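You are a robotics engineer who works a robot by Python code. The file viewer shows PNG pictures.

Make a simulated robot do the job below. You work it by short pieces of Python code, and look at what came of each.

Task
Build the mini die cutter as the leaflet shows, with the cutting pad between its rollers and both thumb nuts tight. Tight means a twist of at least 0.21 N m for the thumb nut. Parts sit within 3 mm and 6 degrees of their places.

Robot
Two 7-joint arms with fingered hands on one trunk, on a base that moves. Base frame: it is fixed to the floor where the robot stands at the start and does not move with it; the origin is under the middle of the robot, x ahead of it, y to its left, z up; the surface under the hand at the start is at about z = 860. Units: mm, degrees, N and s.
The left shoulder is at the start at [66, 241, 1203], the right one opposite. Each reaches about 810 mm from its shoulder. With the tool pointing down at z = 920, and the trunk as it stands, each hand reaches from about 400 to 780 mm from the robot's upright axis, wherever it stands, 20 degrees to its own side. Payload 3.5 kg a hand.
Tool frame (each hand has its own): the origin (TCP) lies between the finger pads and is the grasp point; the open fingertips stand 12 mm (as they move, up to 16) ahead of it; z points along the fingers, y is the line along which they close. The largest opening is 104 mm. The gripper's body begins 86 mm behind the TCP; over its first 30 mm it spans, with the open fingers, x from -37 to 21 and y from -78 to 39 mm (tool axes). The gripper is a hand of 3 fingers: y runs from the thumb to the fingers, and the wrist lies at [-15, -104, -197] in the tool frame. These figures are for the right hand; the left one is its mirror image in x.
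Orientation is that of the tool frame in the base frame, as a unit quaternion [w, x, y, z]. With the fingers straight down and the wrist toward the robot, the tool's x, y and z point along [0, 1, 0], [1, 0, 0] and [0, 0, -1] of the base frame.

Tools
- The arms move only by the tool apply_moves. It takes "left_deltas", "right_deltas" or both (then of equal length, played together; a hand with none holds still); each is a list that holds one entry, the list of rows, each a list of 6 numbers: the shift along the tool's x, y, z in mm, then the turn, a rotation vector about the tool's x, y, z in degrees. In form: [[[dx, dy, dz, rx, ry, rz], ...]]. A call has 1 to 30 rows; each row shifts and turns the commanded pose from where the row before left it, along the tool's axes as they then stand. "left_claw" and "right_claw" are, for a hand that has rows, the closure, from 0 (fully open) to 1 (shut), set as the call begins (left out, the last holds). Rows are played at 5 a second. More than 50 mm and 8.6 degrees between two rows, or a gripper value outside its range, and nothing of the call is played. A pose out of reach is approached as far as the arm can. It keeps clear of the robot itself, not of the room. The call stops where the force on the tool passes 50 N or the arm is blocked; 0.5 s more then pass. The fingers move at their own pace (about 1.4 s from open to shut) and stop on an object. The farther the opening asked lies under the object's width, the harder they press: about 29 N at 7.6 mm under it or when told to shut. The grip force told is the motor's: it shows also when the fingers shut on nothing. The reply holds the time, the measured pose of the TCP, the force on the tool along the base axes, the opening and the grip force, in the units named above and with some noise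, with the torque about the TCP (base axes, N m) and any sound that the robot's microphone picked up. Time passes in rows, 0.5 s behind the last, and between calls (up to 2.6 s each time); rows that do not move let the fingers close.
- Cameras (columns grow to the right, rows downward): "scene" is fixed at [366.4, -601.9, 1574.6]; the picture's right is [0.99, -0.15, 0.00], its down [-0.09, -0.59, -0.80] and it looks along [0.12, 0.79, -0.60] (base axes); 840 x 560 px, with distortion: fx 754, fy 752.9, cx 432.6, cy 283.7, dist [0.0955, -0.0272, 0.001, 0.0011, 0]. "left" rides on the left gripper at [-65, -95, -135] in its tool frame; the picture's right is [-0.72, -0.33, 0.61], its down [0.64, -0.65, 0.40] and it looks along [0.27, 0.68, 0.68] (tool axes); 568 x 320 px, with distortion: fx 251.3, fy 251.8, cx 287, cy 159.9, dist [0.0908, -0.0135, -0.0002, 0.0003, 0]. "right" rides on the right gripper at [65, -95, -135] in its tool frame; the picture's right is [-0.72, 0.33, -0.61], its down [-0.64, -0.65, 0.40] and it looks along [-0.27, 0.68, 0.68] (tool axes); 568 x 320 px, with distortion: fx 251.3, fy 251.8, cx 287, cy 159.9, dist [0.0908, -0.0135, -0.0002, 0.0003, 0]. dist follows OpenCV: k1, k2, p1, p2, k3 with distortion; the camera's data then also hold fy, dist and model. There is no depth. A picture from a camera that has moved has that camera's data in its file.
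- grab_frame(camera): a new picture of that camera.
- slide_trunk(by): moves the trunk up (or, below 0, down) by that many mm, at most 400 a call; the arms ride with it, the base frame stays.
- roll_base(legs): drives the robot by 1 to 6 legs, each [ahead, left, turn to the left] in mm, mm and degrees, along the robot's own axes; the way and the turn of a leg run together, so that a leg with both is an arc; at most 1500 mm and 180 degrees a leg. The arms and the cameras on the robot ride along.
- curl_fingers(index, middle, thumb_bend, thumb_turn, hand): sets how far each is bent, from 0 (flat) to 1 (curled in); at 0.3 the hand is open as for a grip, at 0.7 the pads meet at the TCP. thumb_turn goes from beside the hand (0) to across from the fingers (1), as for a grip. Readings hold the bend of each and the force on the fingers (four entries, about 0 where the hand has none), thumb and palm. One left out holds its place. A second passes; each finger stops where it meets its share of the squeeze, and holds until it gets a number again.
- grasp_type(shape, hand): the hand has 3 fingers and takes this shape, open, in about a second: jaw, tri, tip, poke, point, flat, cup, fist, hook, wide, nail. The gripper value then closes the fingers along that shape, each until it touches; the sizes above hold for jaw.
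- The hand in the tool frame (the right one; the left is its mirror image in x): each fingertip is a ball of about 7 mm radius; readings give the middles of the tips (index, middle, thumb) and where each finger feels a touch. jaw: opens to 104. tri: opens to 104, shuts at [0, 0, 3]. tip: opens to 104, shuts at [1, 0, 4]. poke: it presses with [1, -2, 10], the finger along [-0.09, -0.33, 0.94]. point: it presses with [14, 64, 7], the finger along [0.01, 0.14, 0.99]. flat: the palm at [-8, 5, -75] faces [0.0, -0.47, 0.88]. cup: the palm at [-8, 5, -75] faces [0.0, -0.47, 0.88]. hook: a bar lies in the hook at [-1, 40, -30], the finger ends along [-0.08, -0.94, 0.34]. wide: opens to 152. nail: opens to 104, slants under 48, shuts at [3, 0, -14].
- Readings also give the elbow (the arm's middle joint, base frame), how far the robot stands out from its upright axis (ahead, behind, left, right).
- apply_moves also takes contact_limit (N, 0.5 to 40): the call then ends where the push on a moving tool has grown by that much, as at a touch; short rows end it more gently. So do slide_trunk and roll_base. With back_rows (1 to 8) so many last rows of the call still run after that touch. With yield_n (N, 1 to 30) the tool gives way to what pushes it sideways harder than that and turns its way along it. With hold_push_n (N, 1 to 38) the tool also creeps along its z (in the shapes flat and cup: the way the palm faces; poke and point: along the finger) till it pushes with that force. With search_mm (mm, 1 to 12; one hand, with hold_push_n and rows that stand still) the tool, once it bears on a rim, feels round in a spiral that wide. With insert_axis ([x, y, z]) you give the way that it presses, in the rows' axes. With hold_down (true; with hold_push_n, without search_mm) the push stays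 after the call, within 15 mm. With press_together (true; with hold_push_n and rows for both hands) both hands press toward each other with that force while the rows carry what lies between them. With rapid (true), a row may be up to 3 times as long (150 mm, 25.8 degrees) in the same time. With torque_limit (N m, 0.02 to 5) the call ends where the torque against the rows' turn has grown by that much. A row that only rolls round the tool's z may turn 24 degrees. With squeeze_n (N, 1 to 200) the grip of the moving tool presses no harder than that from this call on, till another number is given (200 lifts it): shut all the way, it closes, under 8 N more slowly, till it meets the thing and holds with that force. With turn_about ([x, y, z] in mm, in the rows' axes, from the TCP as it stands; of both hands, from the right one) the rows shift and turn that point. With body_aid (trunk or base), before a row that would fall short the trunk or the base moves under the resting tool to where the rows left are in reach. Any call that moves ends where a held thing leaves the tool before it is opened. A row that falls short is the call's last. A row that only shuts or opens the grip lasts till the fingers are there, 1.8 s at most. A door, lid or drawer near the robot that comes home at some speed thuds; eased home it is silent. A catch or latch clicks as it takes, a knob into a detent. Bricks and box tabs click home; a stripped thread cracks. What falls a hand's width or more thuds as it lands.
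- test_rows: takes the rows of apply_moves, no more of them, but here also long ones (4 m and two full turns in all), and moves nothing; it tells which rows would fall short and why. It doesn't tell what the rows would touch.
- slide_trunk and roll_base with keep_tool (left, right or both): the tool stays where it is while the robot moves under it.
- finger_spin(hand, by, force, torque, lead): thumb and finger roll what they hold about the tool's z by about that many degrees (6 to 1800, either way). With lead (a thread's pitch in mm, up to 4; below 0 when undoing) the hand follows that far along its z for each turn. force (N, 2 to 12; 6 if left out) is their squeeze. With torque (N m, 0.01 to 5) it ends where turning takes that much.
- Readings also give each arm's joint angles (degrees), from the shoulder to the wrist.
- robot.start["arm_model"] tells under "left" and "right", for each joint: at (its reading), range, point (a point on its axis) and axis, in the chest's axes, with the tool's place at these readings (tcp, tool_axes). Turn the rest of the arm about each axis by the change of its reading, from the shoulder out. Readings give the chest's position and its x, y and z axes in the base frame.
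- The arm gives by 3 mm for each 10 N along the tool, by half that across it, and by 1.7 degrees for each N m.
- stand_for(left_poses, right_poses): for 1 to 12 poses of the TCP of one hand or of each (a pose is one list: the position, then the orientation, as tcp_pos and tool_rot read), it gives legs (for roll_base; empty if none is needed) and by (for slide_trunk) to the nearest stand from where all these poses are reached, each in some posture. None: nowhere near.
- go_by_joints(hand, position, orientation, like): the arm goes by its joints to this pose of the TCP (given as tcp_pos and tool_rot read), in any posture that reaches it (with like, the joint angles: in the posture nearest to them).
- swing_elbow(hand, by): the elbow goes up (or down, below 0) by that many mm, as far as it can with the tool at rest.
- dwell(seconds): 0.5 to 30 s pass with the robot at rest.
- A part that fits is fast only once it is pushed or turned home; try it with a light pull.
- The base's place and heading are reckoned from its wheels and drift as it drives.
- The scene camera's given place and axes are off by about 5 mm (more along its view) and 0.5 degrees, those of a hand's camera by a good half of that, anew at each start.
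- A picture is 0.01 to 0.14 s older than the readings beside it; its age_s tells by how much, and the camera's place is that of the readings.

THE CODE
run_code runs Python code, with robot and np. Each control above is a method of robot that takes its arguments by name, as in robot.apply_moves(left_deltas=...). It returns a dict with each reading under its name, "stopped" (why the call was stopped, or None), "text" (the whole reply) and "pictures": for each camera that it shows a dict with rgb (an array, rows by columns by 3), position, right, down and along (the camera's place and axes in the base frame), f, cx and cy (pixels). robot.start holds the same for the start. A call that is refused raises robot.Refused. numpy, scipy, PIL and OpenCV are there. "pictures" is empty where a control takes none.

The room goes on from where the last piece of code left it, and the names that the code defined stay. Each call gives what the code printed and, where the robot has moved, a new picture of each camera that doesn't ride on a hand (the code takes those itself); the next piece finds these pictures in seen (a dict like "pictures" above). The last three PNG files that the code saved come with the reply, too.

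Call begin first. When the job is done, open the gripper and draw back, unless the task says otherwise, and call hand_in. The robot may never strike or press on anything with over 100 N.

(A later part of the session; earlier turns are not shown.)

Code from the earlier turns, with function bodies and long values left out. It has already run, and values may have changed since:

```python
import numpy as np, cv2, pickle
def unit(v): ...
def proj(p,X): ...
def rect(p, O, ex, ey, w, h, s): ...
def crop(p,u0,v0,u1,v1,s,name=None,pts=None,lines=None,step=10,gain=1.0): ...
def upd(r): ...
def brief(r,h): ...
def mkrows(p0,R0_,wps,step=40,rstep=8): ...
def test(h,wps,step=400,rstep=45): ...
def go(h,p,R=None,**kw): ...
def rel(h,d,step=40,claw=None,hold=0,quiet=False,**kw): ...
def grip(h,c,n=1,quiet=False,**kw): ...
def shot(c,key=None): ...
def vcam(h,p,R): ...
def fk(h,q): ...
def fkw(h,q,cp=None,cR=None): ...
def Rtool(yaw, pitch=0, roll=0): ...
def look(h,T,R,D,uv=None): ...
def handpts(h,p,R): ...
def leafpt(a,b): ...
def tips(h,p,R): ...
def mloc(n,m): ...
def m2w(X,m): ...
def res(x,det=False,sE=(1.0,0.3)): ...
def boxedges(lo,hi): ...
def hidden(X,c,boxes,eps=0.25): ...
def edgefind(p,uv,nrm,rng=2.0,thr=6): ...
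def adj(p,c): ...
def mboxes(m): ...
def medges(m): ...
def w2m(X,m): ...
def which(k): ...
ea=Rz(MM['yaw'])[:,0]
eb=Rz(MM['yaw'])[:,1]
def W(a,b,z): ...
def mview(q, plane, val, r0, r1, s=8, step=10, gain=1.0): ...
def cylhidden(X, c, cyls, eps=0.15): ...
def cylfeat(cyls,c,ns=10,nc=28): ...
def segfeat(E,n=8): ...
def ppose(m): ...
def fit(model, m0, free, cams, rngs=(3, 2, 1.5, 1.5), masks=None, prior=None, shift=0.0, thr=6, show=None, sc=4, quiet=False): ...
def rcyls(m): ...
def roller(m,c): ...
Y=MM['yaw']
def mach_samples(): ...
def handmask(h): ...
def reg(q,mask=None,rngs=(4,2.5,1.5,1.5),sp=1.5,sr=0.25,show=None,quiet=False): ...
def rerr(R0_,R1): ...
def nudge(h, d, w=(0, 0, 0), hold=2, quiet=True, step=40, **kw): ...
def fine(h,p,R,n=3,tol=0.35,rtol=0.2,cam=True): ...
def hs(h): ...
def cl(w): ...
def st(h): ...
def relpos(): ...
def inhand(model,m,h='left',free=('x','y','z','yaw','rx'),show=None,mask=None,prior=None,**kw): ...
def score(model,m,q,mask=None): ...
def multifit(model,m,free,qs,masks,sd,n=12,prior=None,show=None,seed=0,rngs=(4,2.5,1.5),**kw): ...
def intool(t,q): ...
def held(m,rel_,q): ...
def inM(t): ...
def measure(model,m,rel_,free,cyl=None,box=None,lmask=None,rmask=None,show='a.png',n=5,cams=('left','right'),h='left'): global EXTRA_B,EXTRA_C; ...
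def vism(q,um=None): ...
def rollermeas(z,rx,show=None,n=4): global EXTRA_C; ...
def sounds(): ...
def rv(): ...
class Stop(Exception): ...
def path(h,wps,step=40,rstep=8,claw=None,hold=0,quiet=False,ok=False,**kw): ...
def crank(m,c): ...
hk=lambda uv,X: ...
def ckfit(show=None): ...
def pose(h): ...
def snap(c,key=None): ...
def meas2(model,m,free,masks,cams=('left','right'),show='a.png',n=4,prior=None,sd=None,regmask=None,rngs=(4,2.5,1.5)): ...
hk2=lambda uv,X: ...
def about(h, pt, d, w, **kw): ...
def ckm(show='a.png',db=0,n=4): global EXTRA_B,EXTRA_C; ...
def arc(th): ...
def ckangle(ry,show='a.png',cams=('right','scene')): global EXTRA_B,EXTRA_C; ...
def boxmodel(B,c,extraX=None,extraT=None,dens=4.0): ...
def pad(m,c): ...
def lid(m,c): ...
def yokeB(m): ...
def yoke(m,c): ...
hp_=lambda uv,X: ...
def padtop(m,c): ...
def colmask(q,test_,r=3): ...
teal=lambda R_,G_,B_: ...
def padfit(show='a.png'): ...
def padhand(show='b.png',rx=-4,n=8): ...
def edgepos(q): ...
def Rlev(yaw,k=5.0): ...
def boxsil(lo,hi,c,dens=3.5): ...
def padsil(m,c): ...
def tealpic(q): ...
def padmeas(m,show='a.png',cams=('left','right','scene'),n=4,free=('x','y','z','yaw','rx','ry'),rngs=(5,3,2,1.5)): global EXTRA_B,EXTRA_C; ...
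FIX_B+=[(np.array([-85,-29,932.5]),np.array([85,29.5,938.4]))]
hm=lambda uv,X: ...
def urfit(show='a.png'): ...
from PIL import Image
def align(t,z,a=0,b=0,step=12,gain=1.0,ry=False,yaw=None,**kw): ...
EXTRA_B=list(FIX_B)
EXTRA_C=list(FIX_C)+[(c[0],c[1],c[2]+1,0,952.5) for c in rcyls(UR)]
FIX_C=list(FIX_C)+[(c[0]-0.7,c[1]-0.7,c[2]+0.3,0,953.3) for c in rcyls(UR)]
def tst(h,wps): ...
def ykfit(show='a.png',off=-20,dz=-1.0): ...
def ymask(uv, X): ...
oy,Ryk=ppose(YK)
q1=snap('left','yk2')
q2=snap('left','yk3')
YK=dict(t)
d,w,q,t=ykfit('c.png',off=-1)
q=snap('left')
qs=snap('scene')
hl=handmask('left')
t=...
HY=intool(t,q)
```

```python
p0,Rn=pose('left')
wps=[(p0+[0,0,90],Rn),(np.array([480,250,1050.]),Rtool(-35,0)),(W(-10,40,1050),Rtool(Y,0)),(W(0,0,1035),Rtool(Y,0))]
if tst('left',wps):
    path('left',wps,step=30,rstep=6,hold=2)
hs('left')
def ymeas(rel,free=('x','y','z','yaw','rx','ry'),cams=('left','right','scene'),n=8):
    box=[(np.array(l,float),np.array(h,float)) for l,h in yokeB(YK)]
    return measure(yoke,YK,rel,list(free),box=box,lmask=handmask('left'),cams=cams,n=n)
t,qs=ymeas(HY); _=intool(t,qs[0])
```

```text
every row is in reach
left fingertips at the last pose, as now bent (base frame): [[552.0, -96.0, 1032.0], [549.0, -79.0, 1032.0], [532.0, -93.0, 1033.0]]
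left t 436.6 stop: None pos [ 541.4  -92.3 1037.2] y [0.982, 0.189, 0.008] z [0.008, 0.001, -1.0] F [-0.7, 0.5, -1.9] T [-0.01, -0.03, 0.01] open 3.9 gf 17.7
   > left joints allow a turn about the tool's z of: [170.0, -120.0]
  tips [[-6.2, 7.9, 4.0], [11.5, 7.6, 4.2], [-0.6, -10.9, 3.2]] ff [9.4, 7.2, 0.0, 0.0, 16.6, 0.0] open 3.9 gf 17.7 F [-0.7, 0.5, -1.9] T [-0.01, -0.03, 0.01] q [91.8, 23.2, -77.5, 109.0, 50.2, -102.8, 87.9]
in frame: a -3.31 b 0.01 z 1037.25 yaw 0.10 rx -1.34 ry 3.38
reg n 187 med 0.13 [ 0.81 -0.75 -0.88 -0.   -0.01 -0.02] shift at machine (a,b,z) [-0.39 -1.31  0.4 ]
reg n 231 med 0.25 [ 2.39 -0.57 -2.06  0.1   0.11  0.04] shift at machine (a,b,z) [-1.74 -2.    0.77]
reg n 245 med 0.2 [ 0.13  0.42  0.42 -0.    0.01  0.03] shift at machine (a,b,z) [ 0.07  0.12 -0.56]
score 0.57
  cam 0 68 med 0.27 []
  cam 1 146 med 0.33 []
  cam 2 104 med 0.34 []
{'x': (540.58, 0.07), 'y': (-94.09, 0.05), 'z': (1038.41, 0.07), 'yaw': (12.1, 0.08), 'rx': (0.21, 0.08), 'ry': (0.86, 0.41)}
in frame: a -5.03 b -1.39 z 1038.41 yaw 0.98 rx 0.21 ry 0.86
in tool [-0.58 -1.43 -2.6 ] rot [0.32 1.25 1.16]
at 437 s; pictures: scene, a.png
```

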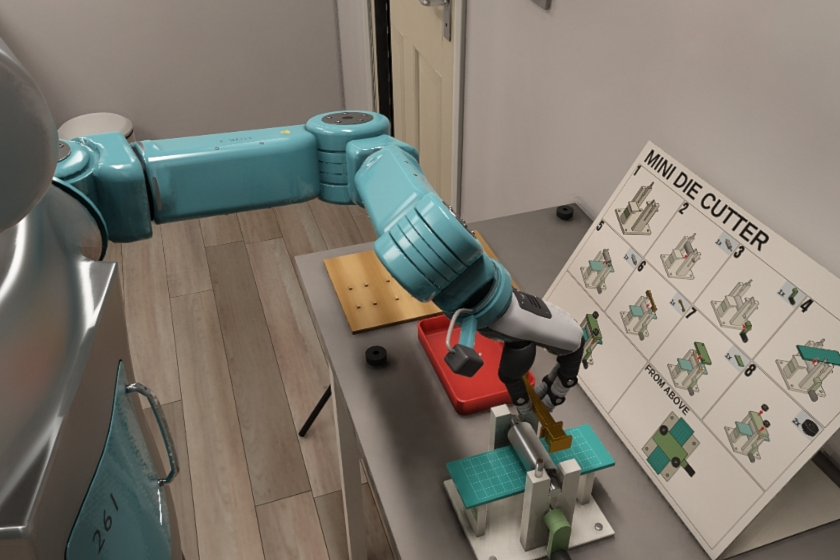

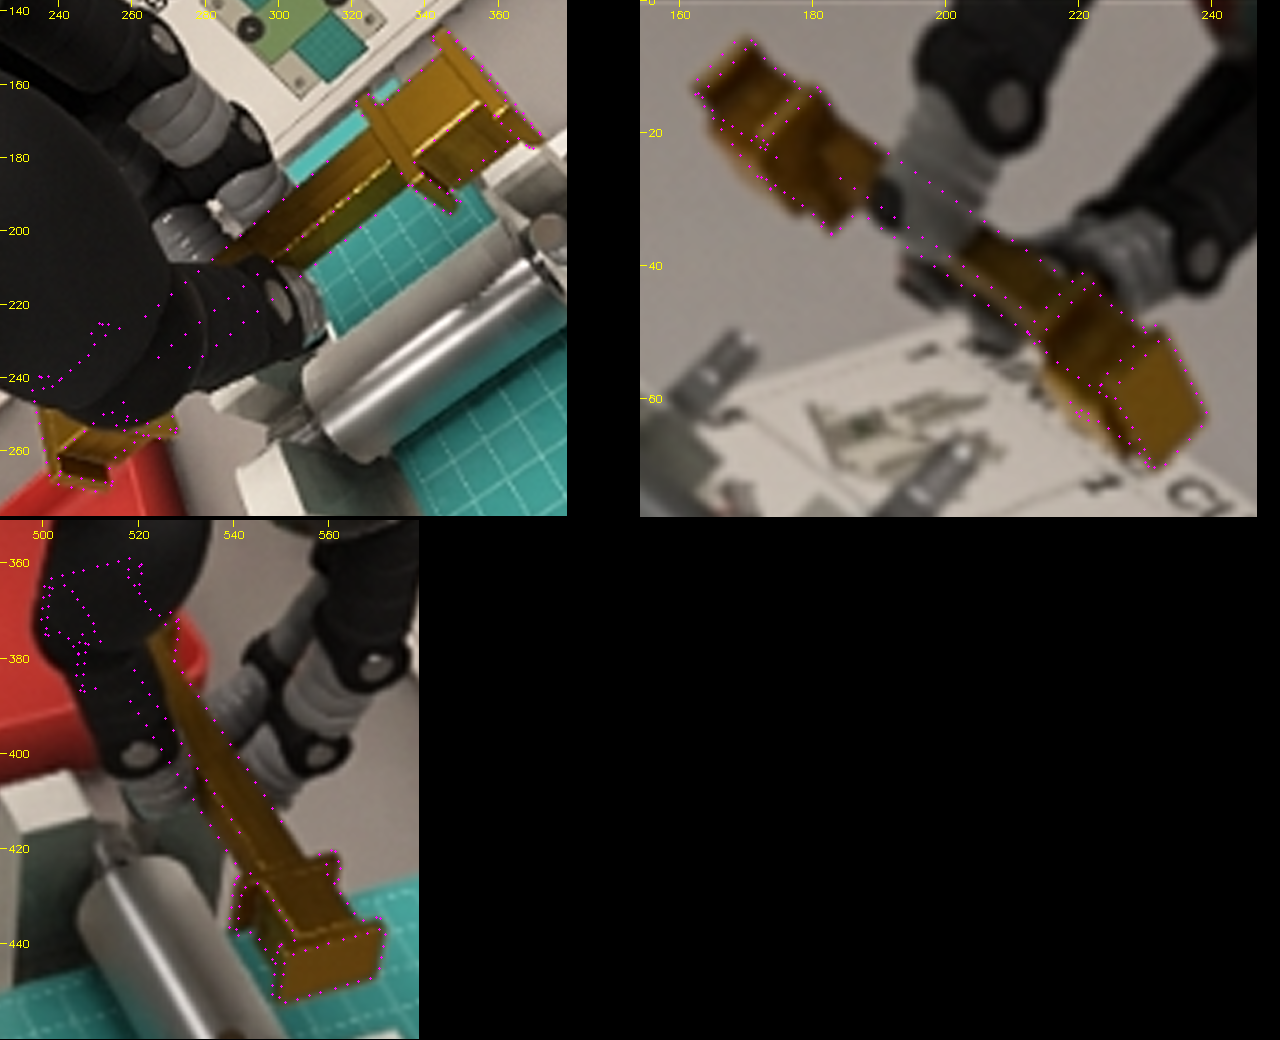

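```python
HY=intool(t,qs[0])
align(t,1001,gain=0.8,step=10,contact_limit=3,quiet=False)
t,qs=ymeas(HY); HY2=intool(t,qs[0])
```

```text
in tool [-0.58 -1.43 -2.6 ] rot [0.32 1.25 1.16]
align d [  4.67   2.32 -37.41] w [-0.16 -0.03 -0.78]
left t 438.6 stop: None pos [547.6 -88.7 998.2] y [0.985, 0.17, 0.006] z [0.006, 0.0, -1.0] F [0.1, 0.3, -1.3] T [-0.01, -0.01, -0.01] open 3.9 gf 18.2
   > left joints allow a turn about the tool's z of: [180.0, -120.0]
in frame: a 1.49 b 0.01 z 1000.64 yaw -0.07 rx 0.17 ry 0.88
reg n 140 med 0.14 [ 0.18  0.31 -0.95 -0.05  0.03 -0.04] shift at machine (a,b,z) [-0.74 -0.15  0.52]
reg n 223 med 0.25 [ 1.71 -0.22 -1.74  0.04  0.06  0.02] shift at machine (a,b,z) [-1.47 -1.61  0.61]
reg n 218 med 0.17 [0.04 0.23 0.67 0.02 0.01 0.04] shift at machine (a,b,z) [ 0.11  0.24 -0.7 ]
score 0.5
  cam 0 68 med 0.42 []
  cam 1 115 med 0.5 []
  cam 2 100 med 0.46 []
{'x': (546.64, 0.08), 'y': (-90.13, 0.05), 'z': (999.41, 0.08), 'yaw': (11.2, 0.1), 'rx': (-0.16, 0.1), 'ry': (4.29, 0.49)}
in frame: a 1.68 b 1.33 z 999.41 yaw 0.09 rx -0.16 ry 4.29
in tool [ 0.75 -1.28 -1.38] rot [-0.06  4.66  1.31]
at 439 s; pictures: scene, a.png
```

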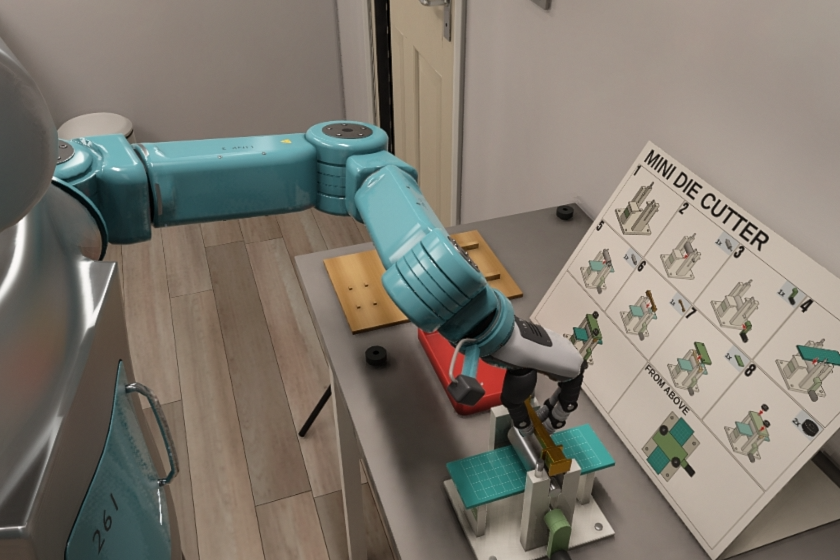

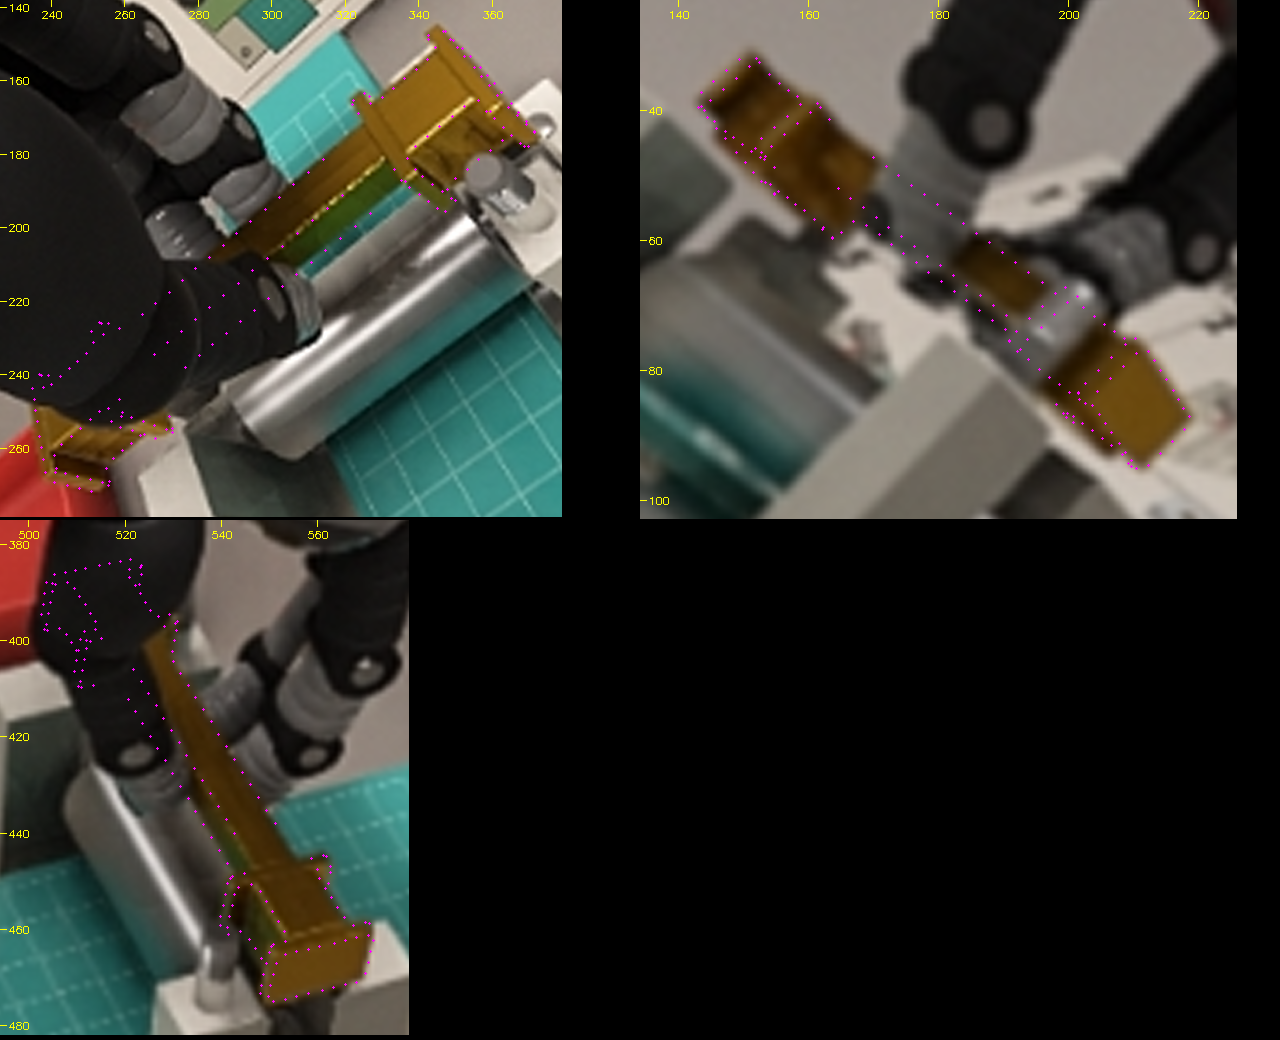

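```python
def yokeB(m):
    B=[((-m['wb'],-m['f0'],-m['tb']),(m['wb'],m['f0'],0))]
    for s in(-1,1):
        for y0,y1,w,h in[(m['f0'],m['f1'],m['wf'],m['th']),(m['f1'],m['f2'],m['wk'],m['tk']),(m['f2'],m['f3'],m['wf'],m['th'])]:
            B.append(((-w,min(s*y0,s*y1),-h),(w,max(s*y0,s*y1),0)))
    return B
def yoke(m,c):
    wb,wk,wf,f0,f1,f2,f3,tb,th,tk=[m[k] for k in('wb','wk','wf','f0','f1','f2','f3','tb','th','tk')]
    X=[];T=[]
    def add(A,B,n):
        A=np.array(A,float);B=np.array(B,float)
        for t in np.linspace(0.15,0.85,n): X.append(A+(B-A)*t);T.append(unit(B-A))
    for u in(-1,1):
        for z in(0,-tb): add((u*wb,-f0,z),(u*wb,f0,z),14)
        for s in(-1,1):
            for z in(0,-tk): add((u*wk,s*f1,z),(u*wk,s*f2,z),5)
            for z in(0,-th):
                for y0,y1 in[(f0,f1),(f2,f3)]: add((u*wf,s*y0,z),(u*wf,s*y1,z),1)
                for y in(f0,f1,f2): add((u*(wk+.3),s*y,z),(u*wf,s*y,z),2)
                add((0,s*f3,z),(u*wf,s*f3,z),4)
            for y in(f0,f1,f2,f3): add((u*wf,s*y,0),(u*wf,s*y,-th),4)
    X=np.array(X);T=np.array(T)
    return X,T,~hidden(X,c,[(np.array(l,float),np.array(h,float)) for l,h in yokeB(m)],0.12)
YK['tk']=17.; t['tk']=17.
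def fingmask(q,h='left'):
    # mask points hidden by the left hand's fingers, seen from another camera
    p,R=qs[0]['tcp'],qs[0]['R']
    def f(uv,X):
        L=(X-p)@R; c=(q['position']-p)@R
        B=[(np.array(l,float),np.array(hh,float)) for l,hh in [((-16,4.9,-12),(21,30,12)),((-17,15,-70),(22,55,-5)),((-10,-25,-15),(10,-4.9,12)),((-16,-50,-90),(16,-12,-10))]]
        return ~hidden(L,c,B)
    return f
ms=[vism(qs[0],handmask('left')),vism(qs[1],fingmask(qs[1])),vism(qs[2],fingmask(qs[2]))]
fr=['x','y','z','yaw','rx','ry','tb','th','tk','wb','wk','wf','f3']
t5=fit(yoke,dict(t,ry=2),fr,qs,masks=ms,prior=dict(x=2,y=2,z=2,yaw=2,rx=2,ry=4,tb=1,th=1,tk=1,wb=.5,wk=.3,wf=.5,f3=.5),rngs=(2.5,2,1.5,1.2),show='a.png'); inM(t5)
crop(qs[1],135,25,225,105,12,'b.png',gain=1.8)
crop(qs[0],300,135,390,235,10,'c.png',gain=1.3)
```

```text
cam 0 66 med 0.25 []
  cam 1 93 med 0.22 []
  cam 2 72 med 0.17 []
{'x': (546.2, 0.1), 'y': (-90.4, 0.07), 'z': (1000.43, 0.12), 'yaw': (11.14, 0.11), 'rx': (0.19, 0.09), 'ry': (0.65, 0.46), 'tb': (9.1, 0.3), 'th': (15.19, 0.16), 'tk': (17.52, 0.19), 'wb': (4.65, 0.14), 'wk': (6.91, 0.09), 'wf': (11.07, 0.09), 'f3': (55.77, 0.09)}
in frame: a 1.20 b 1.15 z 1000.43 yaw 0.02 rx 0.19 ry 0.65
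at 439 s; pictures: a.png, b.png, c.png
```

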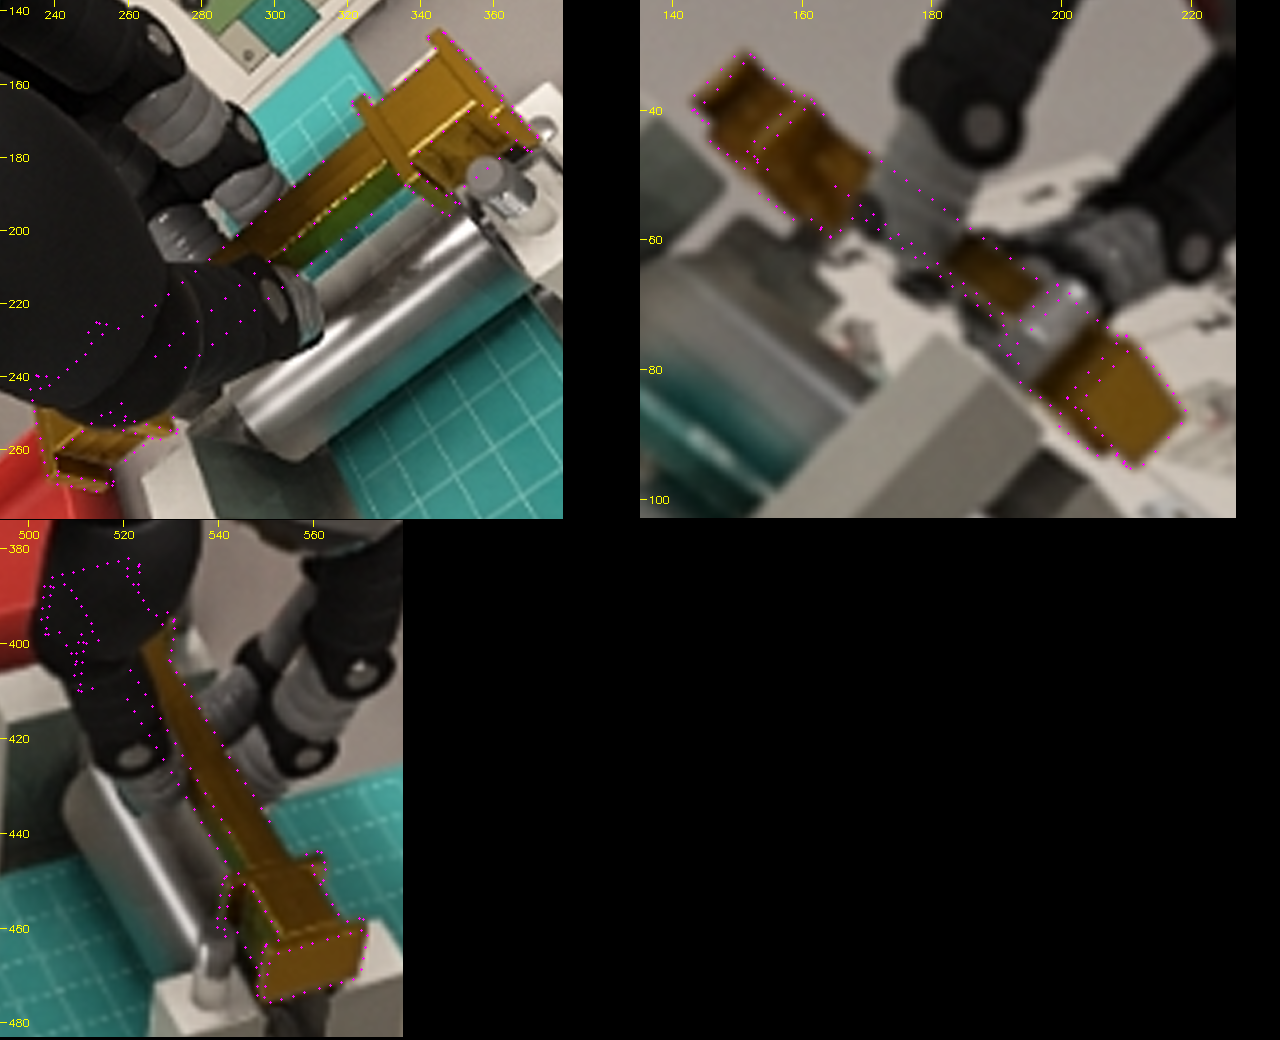

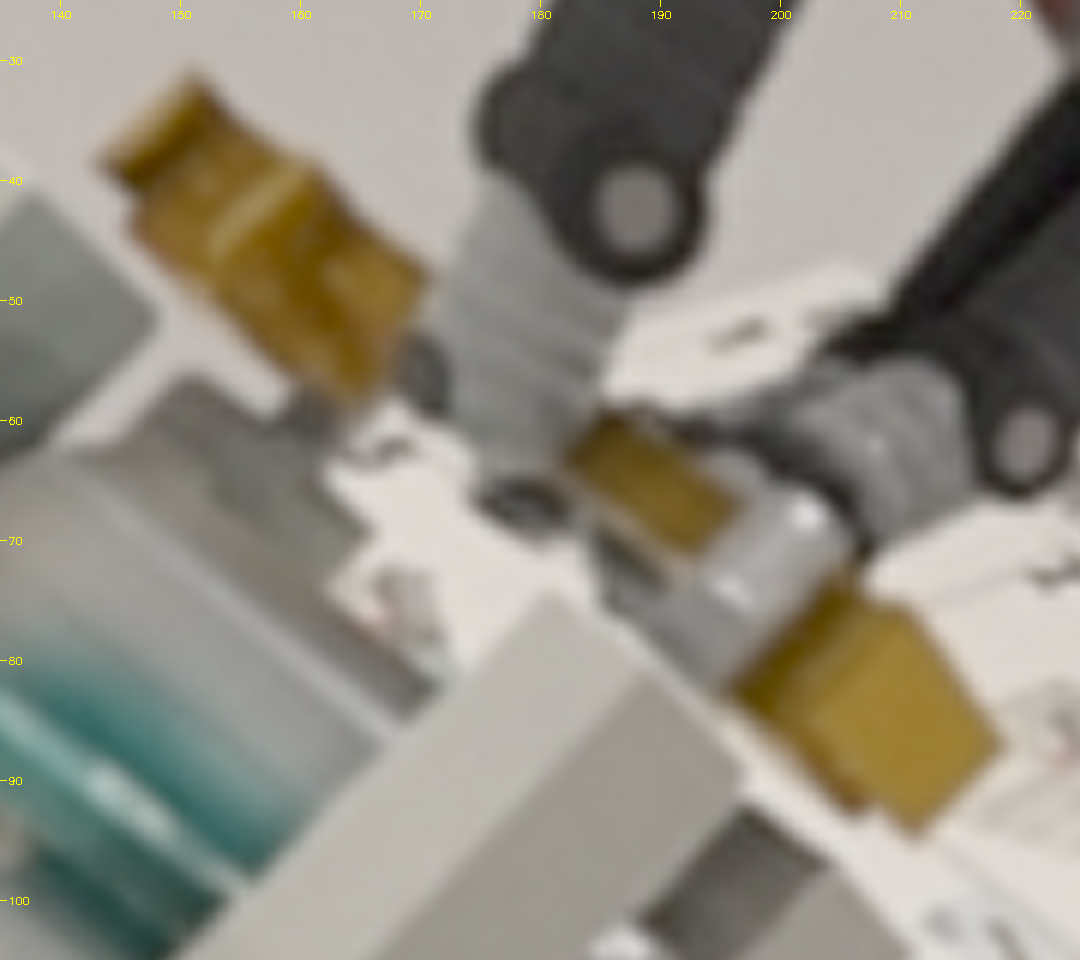

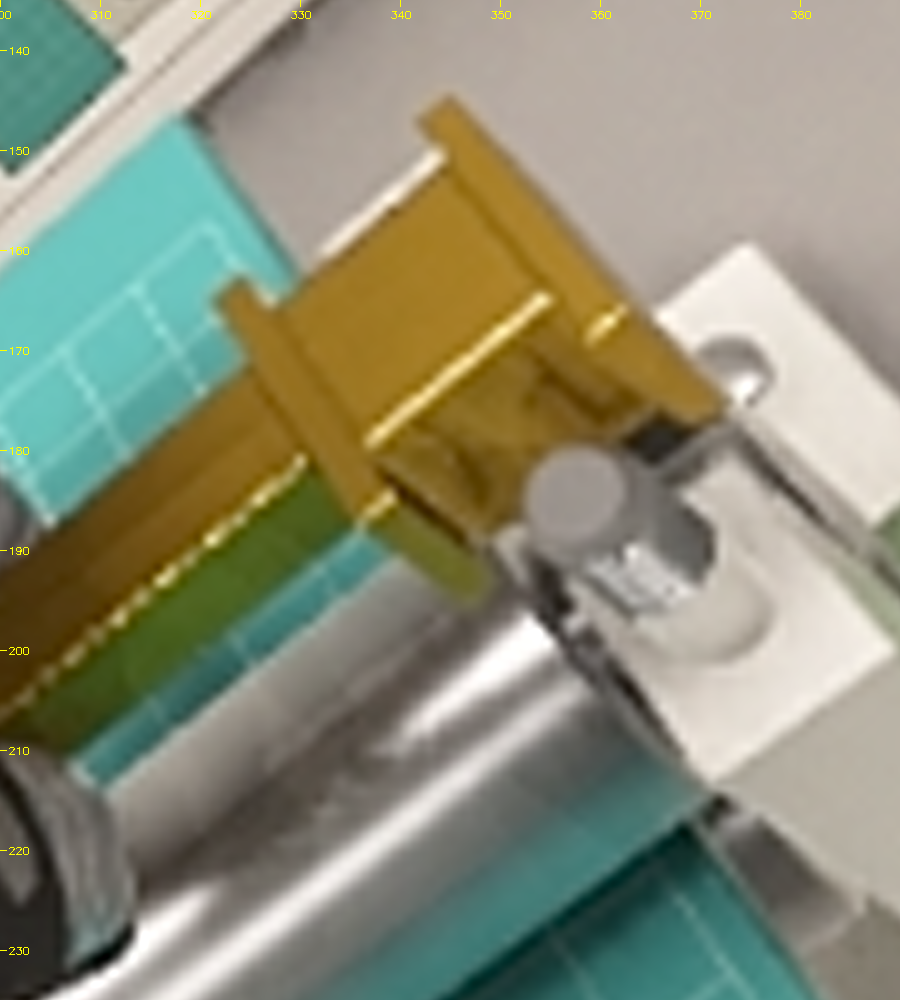

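```python
for k in ('tb','th','tk','wb','wk','wf','f3'): YK[k]=t5[k]
HY=intool(t5,qs[0])
def ymeas(rel,free=('x','y','z','yaw','rx','ry'),n=5,show='a.png'):
    global EXTRA_B,EXTRA_C,qs
    ql=snap('left'); m=held(YK,rel,ql); o=inM(m)
    EXTRA_C=list(FIX_C); EXTRA_B=list(FIX_B)+[(np.array(l,float)+o-0.7,np.array(h,float)+o+0.7) for l,h in yokeB(YK)]
    qs=[reg(ql,handmask('left')),reg(snap('right'),handmask('right')),reg(snap('scene'),None)]
    ms=[vism(qs[0],handmask('left')),vism(qs[1],fingmask(qs[1])),vism(qs[2],fingmask(qs[2]))]
    t=multifit(yoke,m,list(free),qs,ms,dict(x=.8,y=.8,z=.8,yaw=.7,rx=.7,ry=1),n=n,prior=dict(x=2,y=2,z=2,yaw=2,rx=2,ry=2),show=show,rngs=(3,2,1.5,1.2)); inM(t); intool(t,qs[0]); return t
align(t5,997.5,a=0.1,b=0.1,gain=0.6,step=2,contact_limit=2.5,quiet=False)
t=ymeas(HY)
```

```text
in tool [ 0.55 -1.75 -2.4 ] rot [0.34 1.02 1.24]
align d [-0.88 -1.24 -2.93] w [-0.11 -0.02 -0.01]
left t 439.6 stop: None pos [546.6 -89.5 995.7] y [0.985, 0.17, 0.006] z [0.006, 0.0, -1.0] F [0.2, 0.1, -1.1] T [0.01, -0.03, -0.02] open 3.8 gf 18.0
   > left joints allow a turn about the tool's z of: [180.0, -130.0]
in frame: a -0.22 b 0.99 z 997.55 yaw 0.01 rx 0.27 ry 0.63
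reg n 132 med 0.12 [ 1.2   0.04  0.1   0.04 -0.08  0.07] shift at machine (a,b,z) [-0.58 -0.99 -1.01]
reg n 226 med 0.27 [ 1.44 -0.08 -1.43  0.03  0.04 -0.02] shift at machine (a,b,z) [-1.19 -1.41  0.6 ]
reg n 210 med 0.17 [-0.08  0.27  0.55  0.01  0.    0.04] shift at machine (a,b,z) [ 0.06  0.17 -0.61]
score 0.71
  cam 0 61 med 0.22 []
  cam 1 93 med 0.27 []
  cam 2 74 med 0.26 []
{'x': (544.95, 0.09), 'y': (-91.81, 0.05), 'z': (996.99, 0.08), 'yaw': (10.17, 0.11), 'rx': (-0.98, 0.1), 'ry': (1.14, 0.41)}
in frame: a -0.30 b -0.00 z 996.99 yaw -0.95 rx -0.98 ry 1.14
in tool [-0.44 -1.8  -1.84] rot [-0.9   1.52  0.28]
at 440 s; pictures: scene, a.png
```

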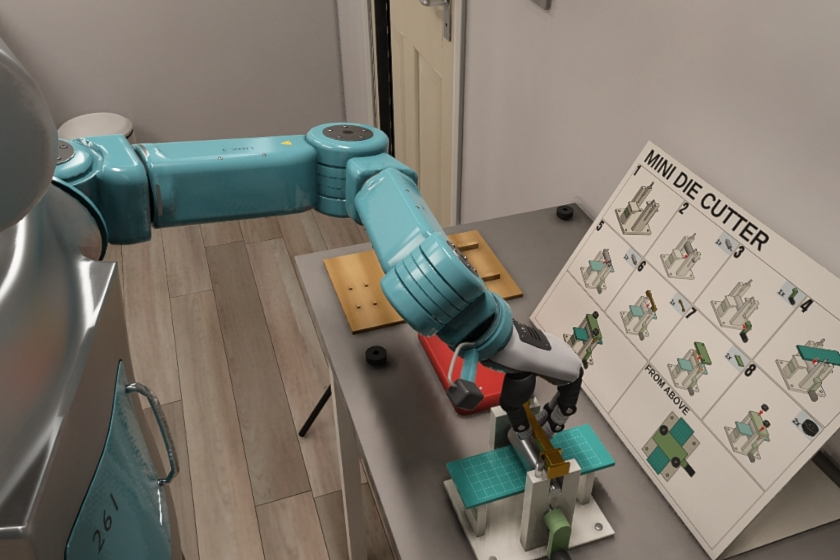

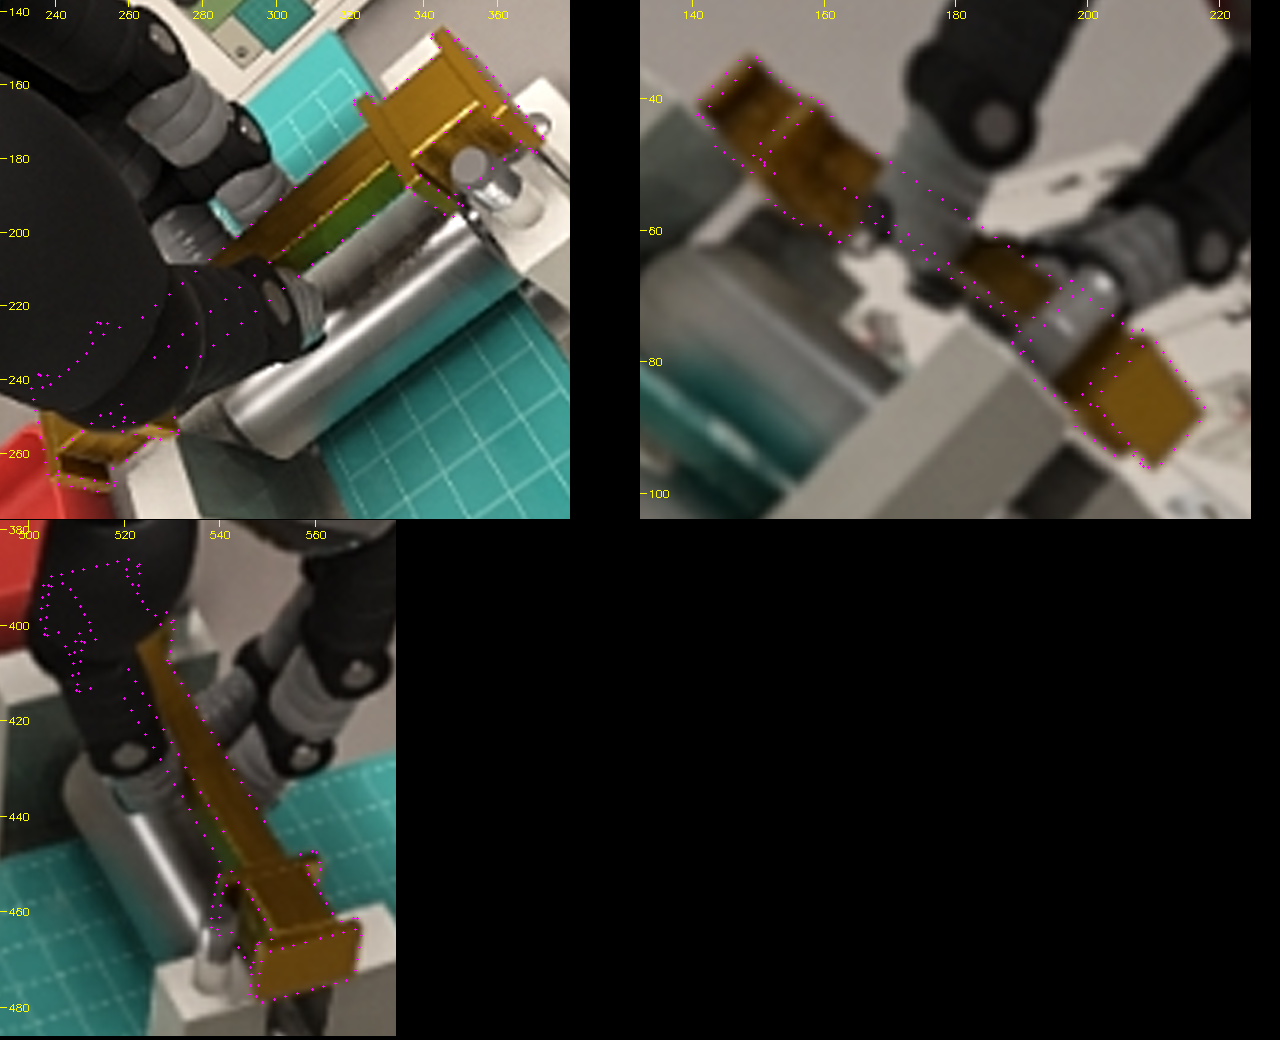

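```python
align(t,t['z'],a=0.0,b=0.0,gain=0.7,step=2,hold=1,quiet=False)
nudge('left',[0,0,-5],step=1,contact_limit=2.5,quiet=False)
t=ymeas(HY)
```

```text
align d [0.28 0.09 0.01] w [0.67 0.13 0.66]
left t 440.2 stop: None pos [546.8 -88.3 995. ] y [0.982, 0.189, 0.011] z [0.009, 0.008, -1.0] F [-0.6, -0.1, -1.9] T [-0.01, 0.01, -0.01] open 3.8 gf 17.6
   > left joints allow a turn about the tool's z of: [180.0, -120.0]
left t 441.8 stop: None pos [548.4 -90.  990. ] y [0.983, 0.186, 0.012] z [0.011, 0.007, -1.0] F [-0.8, 0.7, -1.1] T [-0.02, 0.01, 0.0] open 3.6 gf 18.0
   > left joints allow a turn about the tool's z of: [180.0, -120.0]
in frame: a 0.82 b 0.53 z 992.35 yaw 0.81 rx 0.66 ry 0.53
reg n 131 med 0.13 [ 1.23 -0.3  -0.52 -0.01 -0.04  0.07] shift at machine (a,b,z) [-0.58 -1.39 -0.36]
reg n 203 med 0.28 [ 0.76 -0.13  0.37  0.07  0.17 -0.02] shift at machine (a,b,z) [ 0.08 -0.   -0.2 ]
reg n 208 med 0.18 [0.06 0.45 0.48 0.   0.01 0.04] shift at machine (a,b,z) [ 0.05  0.15 -0.61]
score 0.71
  cam 0 60 med 0.23 []
  cam 1 83 med 0.29 []
  cam 2 73 med 0.29 []
{'x': (546.27, 0.09), 'y': (-92.19, 0.06), 'z': (991.84, 0.09), 'yaw': (11.22, 0.11), 'rx': (-0.36, 0.1), 'ry': (0.68, 0.43)}
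in frame: a 0.92 b -0.62 z 991.84 yaw 0.10 rx -0.36 ry 0.68
in tool [-0.6  -1.64 -1.89] rot [-0.68  1.16  0.54]
at 442 s; pictures: scene, a.png
```

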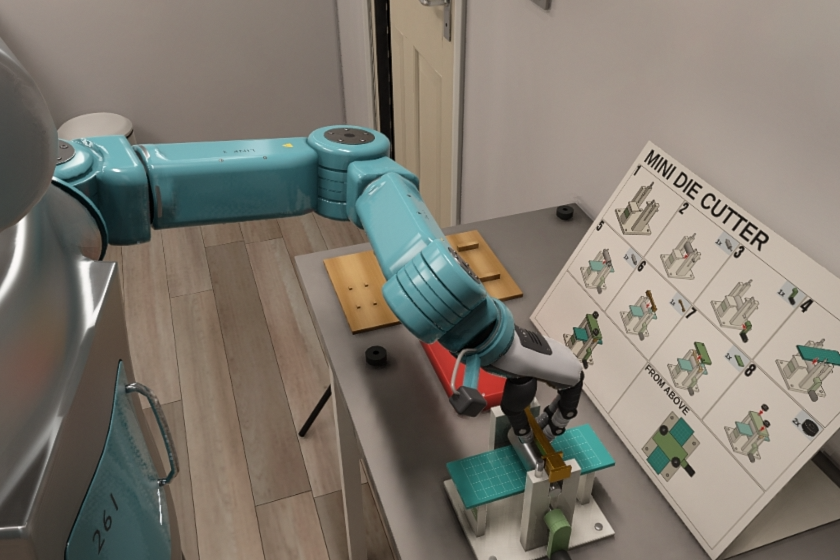

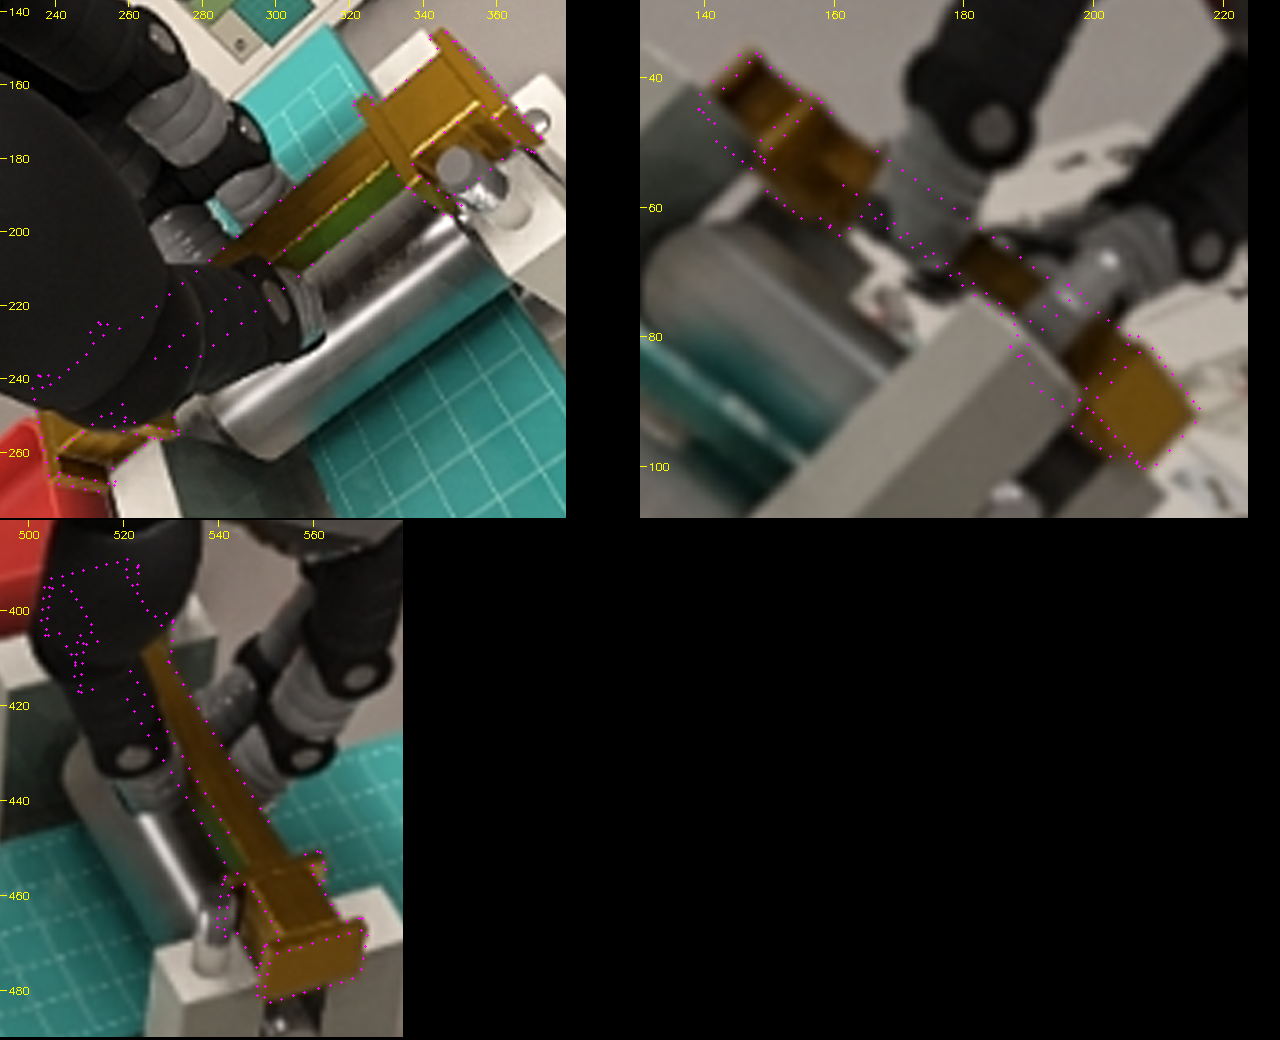

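```python
nudge('left',-0.6*ea+0.4*eb+[0,0,-1],step=1,hold=1,contact_limit=2.5,quiet=False)
nudge('left',[0,0,-10],step=1.5,contact_limit=2.5,quiet=False)
hs('left')
t=ymeas(HY)
```

```text
left t 442.6 stop: None pos [546.5 -89.7 988.7] y [0.983, 0.184, 0.012] z [0.01, 0.009, -1.0] F [-0.3, 0.5, -1.9] T [-0.04, 0.0, -0.01] open 3.6 gf 17.5
   > left joints allow a turn about the tool's z of: [180.0, -120.0]
left t 444.8 stop: None pos [546.8 -89.7 979.2] y [0.983, 0.183, 0.012] z [0.01, 0.009, -1.0] F [0.5, -0.5, -0.7] T [-0.01, -0.03, -0.05] open 4.9 gf 17.7
   > left joints allow a turn about the tool's z of: [180.0, -120.0]
  tips [[-4.4, 8.0, 4.4], [11.4, 7.9, 3.9], [-0.6, -10.9, 3.2]] ff [8.4, 10.3, 0.0, 0.0, 17.4, 0.0] open 4.9 gf 17.7 F [0.5, -0.5, -0.7] T [-0.01, -0.03, -0.05] q [86.7, 24.0, -82.4, 108.4, 43.8, -97.5, 89.2]
in frame: a -0.18 b 0.40 z 982.20 yaw 0.67 rx 0.73 ry 0.49
reg n 129 med 0.12 [ 1.22 -0.12  0.15 -0.02 -0.07  0.06] shift at machine (a,b,z) [-0.25 -1.14 -0.93]
reg n 179 med 0.26 [ 0.54 -0.33  0.32  0.12  0.12 -0.04] shift at machine (a,b,z) [ 0.23 -0.   -0.18]
reg n 201 med 0.2 [ 0.1   0.88  0.51 -0.02  0.02  0.06] shift at machine (a,b,z) [ 0.06  0.17 -0.76]
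score 0.68
  cam 0 55 med 0.2 []
  cam 1 68 med 0.26 []
  cam 2 57 med 0.49 []
{'x': (545.94, 0.11), 'y': (-91.92, 0.06), 'z': (981.35, 0.09), 'yaw': (11.36, 0.13), 'rx': (2.79, 0.1), 'ry': (0.44, 0.45)}
in frame: a 0.65 b -0.30 z 981.35 yaw 0.24 rx 2.79 ry 0.44
in tool [-0.14 -0.92 -1.55] rot [2.4  0.98 0.82]
at 445 s; pictures: scene, a.png
```

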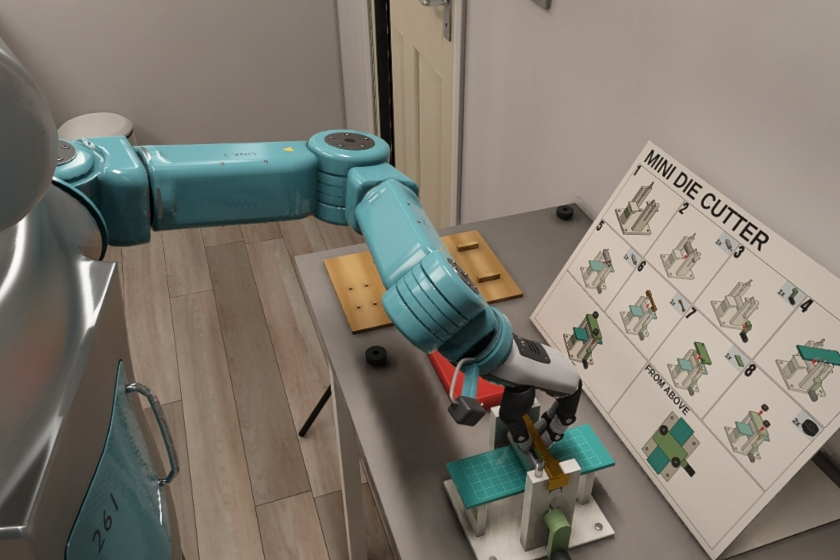

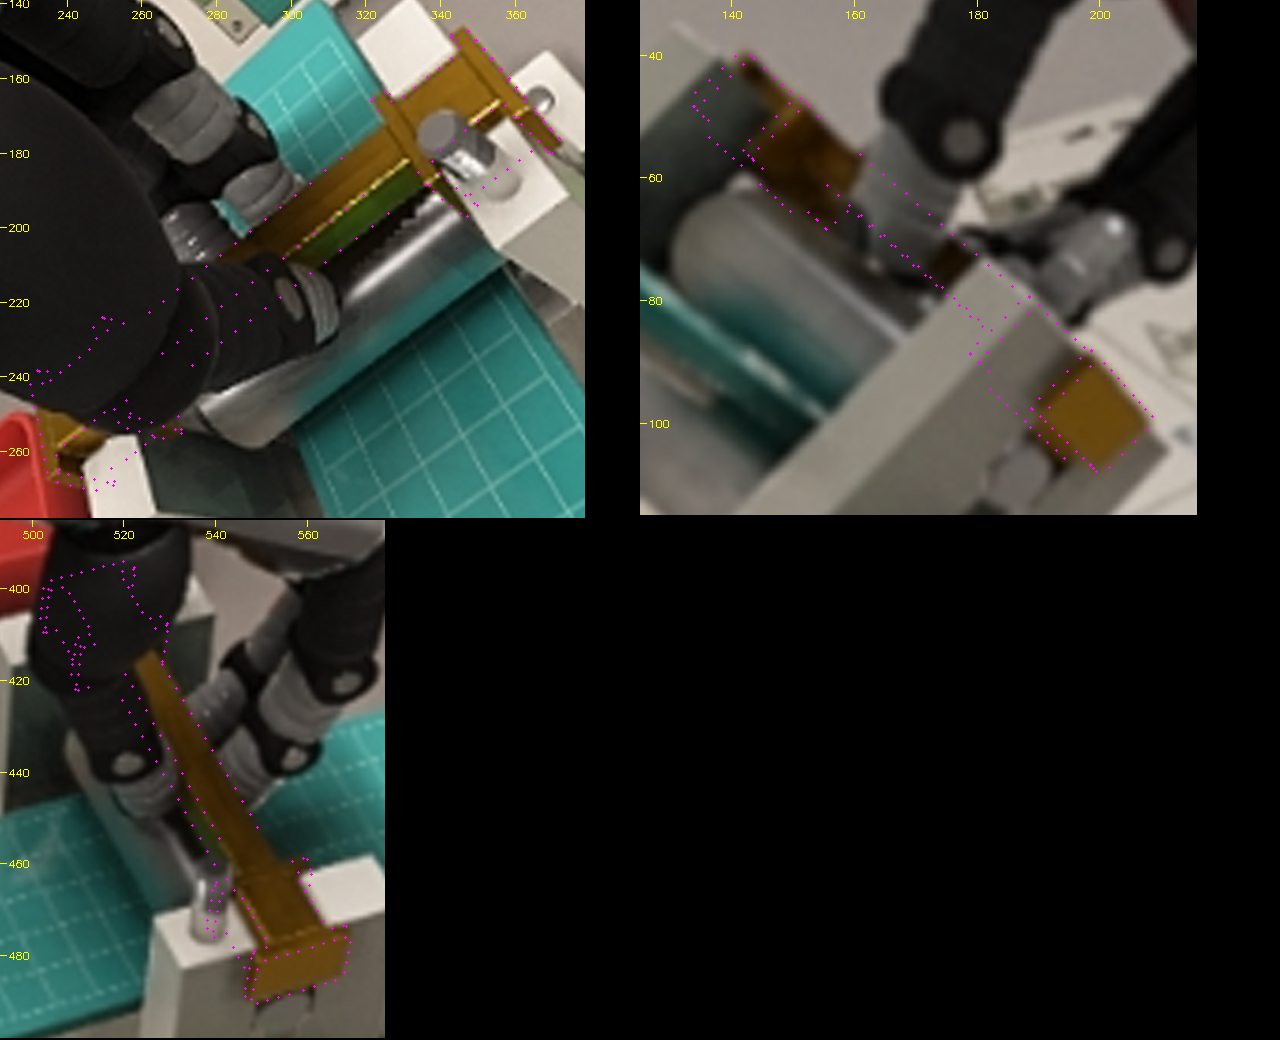

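```python
nudge('left',-0.5*ea+[0,0,-0.3],step=1,hold=1,quiet=False)
nudge('left',[0,0,-3.6],step=0.6,contact_limit=4,quiet=False)
hs('left')
t=ymeas(HY)
```

```text
left t 445.3 stop: None pos [546.8 -89.7 979.2] y [0.983, 0.183, 0.012] z [0.01, 0.009, -1.0] F [0.8, 0.7, -0.3] T [0.03, -0.01, -0.09] open 4.8 gf 18.2
   > left joints allow a turn about the tool's z of: [180.0, -120.0]
left t 447.5 stop: stopped in row 8 (left hand): the force on the tool changed by as much as was asked; the commanded pose now lies on the row's line, as far along as the tool got pos [546.6 -88.9 978.9] y [0.983, 0.183, 0.011] z [0.009, 0.008, -1.0] F [1.0, 0.9, -1.0] T [0.03, -0.04, -0.01] open 4.8 gf 18.3
   > left joints allow a turn about the tool's z of: [180.0, -120.0]
   > stopped in row 8 (left hand): the force on the tool changed by as much as was asked; the commanded pose now lies on the row's line, as far along as the tool got
  tips [[-5.8, 8.5, 4.3], [12.3, 7.8, 3.1], [2.0, -10.4, 3.1]] ff [8.0, 9.8, 0.0, 0.1, 17.0, 0.0] open 4.8 gf 18.3 F [1.0, 0.9, -1.0] T [0.03, -0.04, -0.01] q [86.4, 24.0, -82.4, 108.3, 43.6, -97.4, 89.2]
in frame: a -1.05 b 0.39 z 980.77 yaw 0.80 rx 0.70 ry 0.48
reg n 129 med 0.13 [ 0.77 -0.57  0.66 -0.07 -0.07  0.  ] shift at machine (a,b,z) [ 0.66 -1.03 -0.76]
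reg n 175 med 0.26 [ 0.31 -0.38  0.55  0.14  0.12 -0.01] shift at machine (a,b,z) [ 0.5   0.19 -0.38]
reg n 199 med 0.19 [ 0.1   1.08  0.57 -0.03  0.02  0.07] shift at machine (a,b,z) [ 0.08  0.23 -0.84]
score 0.61
  cam 0 52 med 0.35 []
  cam 1 57 med 0.33 []
  cam 2 58 med 0.43 []
{'x': (546.04, 0.13), 'y': (-91.26, 0.07), 'z': (979.31, 0.11), 'yaw': (11.33, 0.15), 'rx': (0.32, 0.12), 'ry': (1.31, 0.6)}
in frame: a 0.88 b 0.33 z 979.31 yaw 0.21 rx 0.32 ry 1.31
in tool [ 0.5   0.17 -0.91] rot [-0.05  1.84  0.66]
at 447 s; pictures: scene, a.png
```

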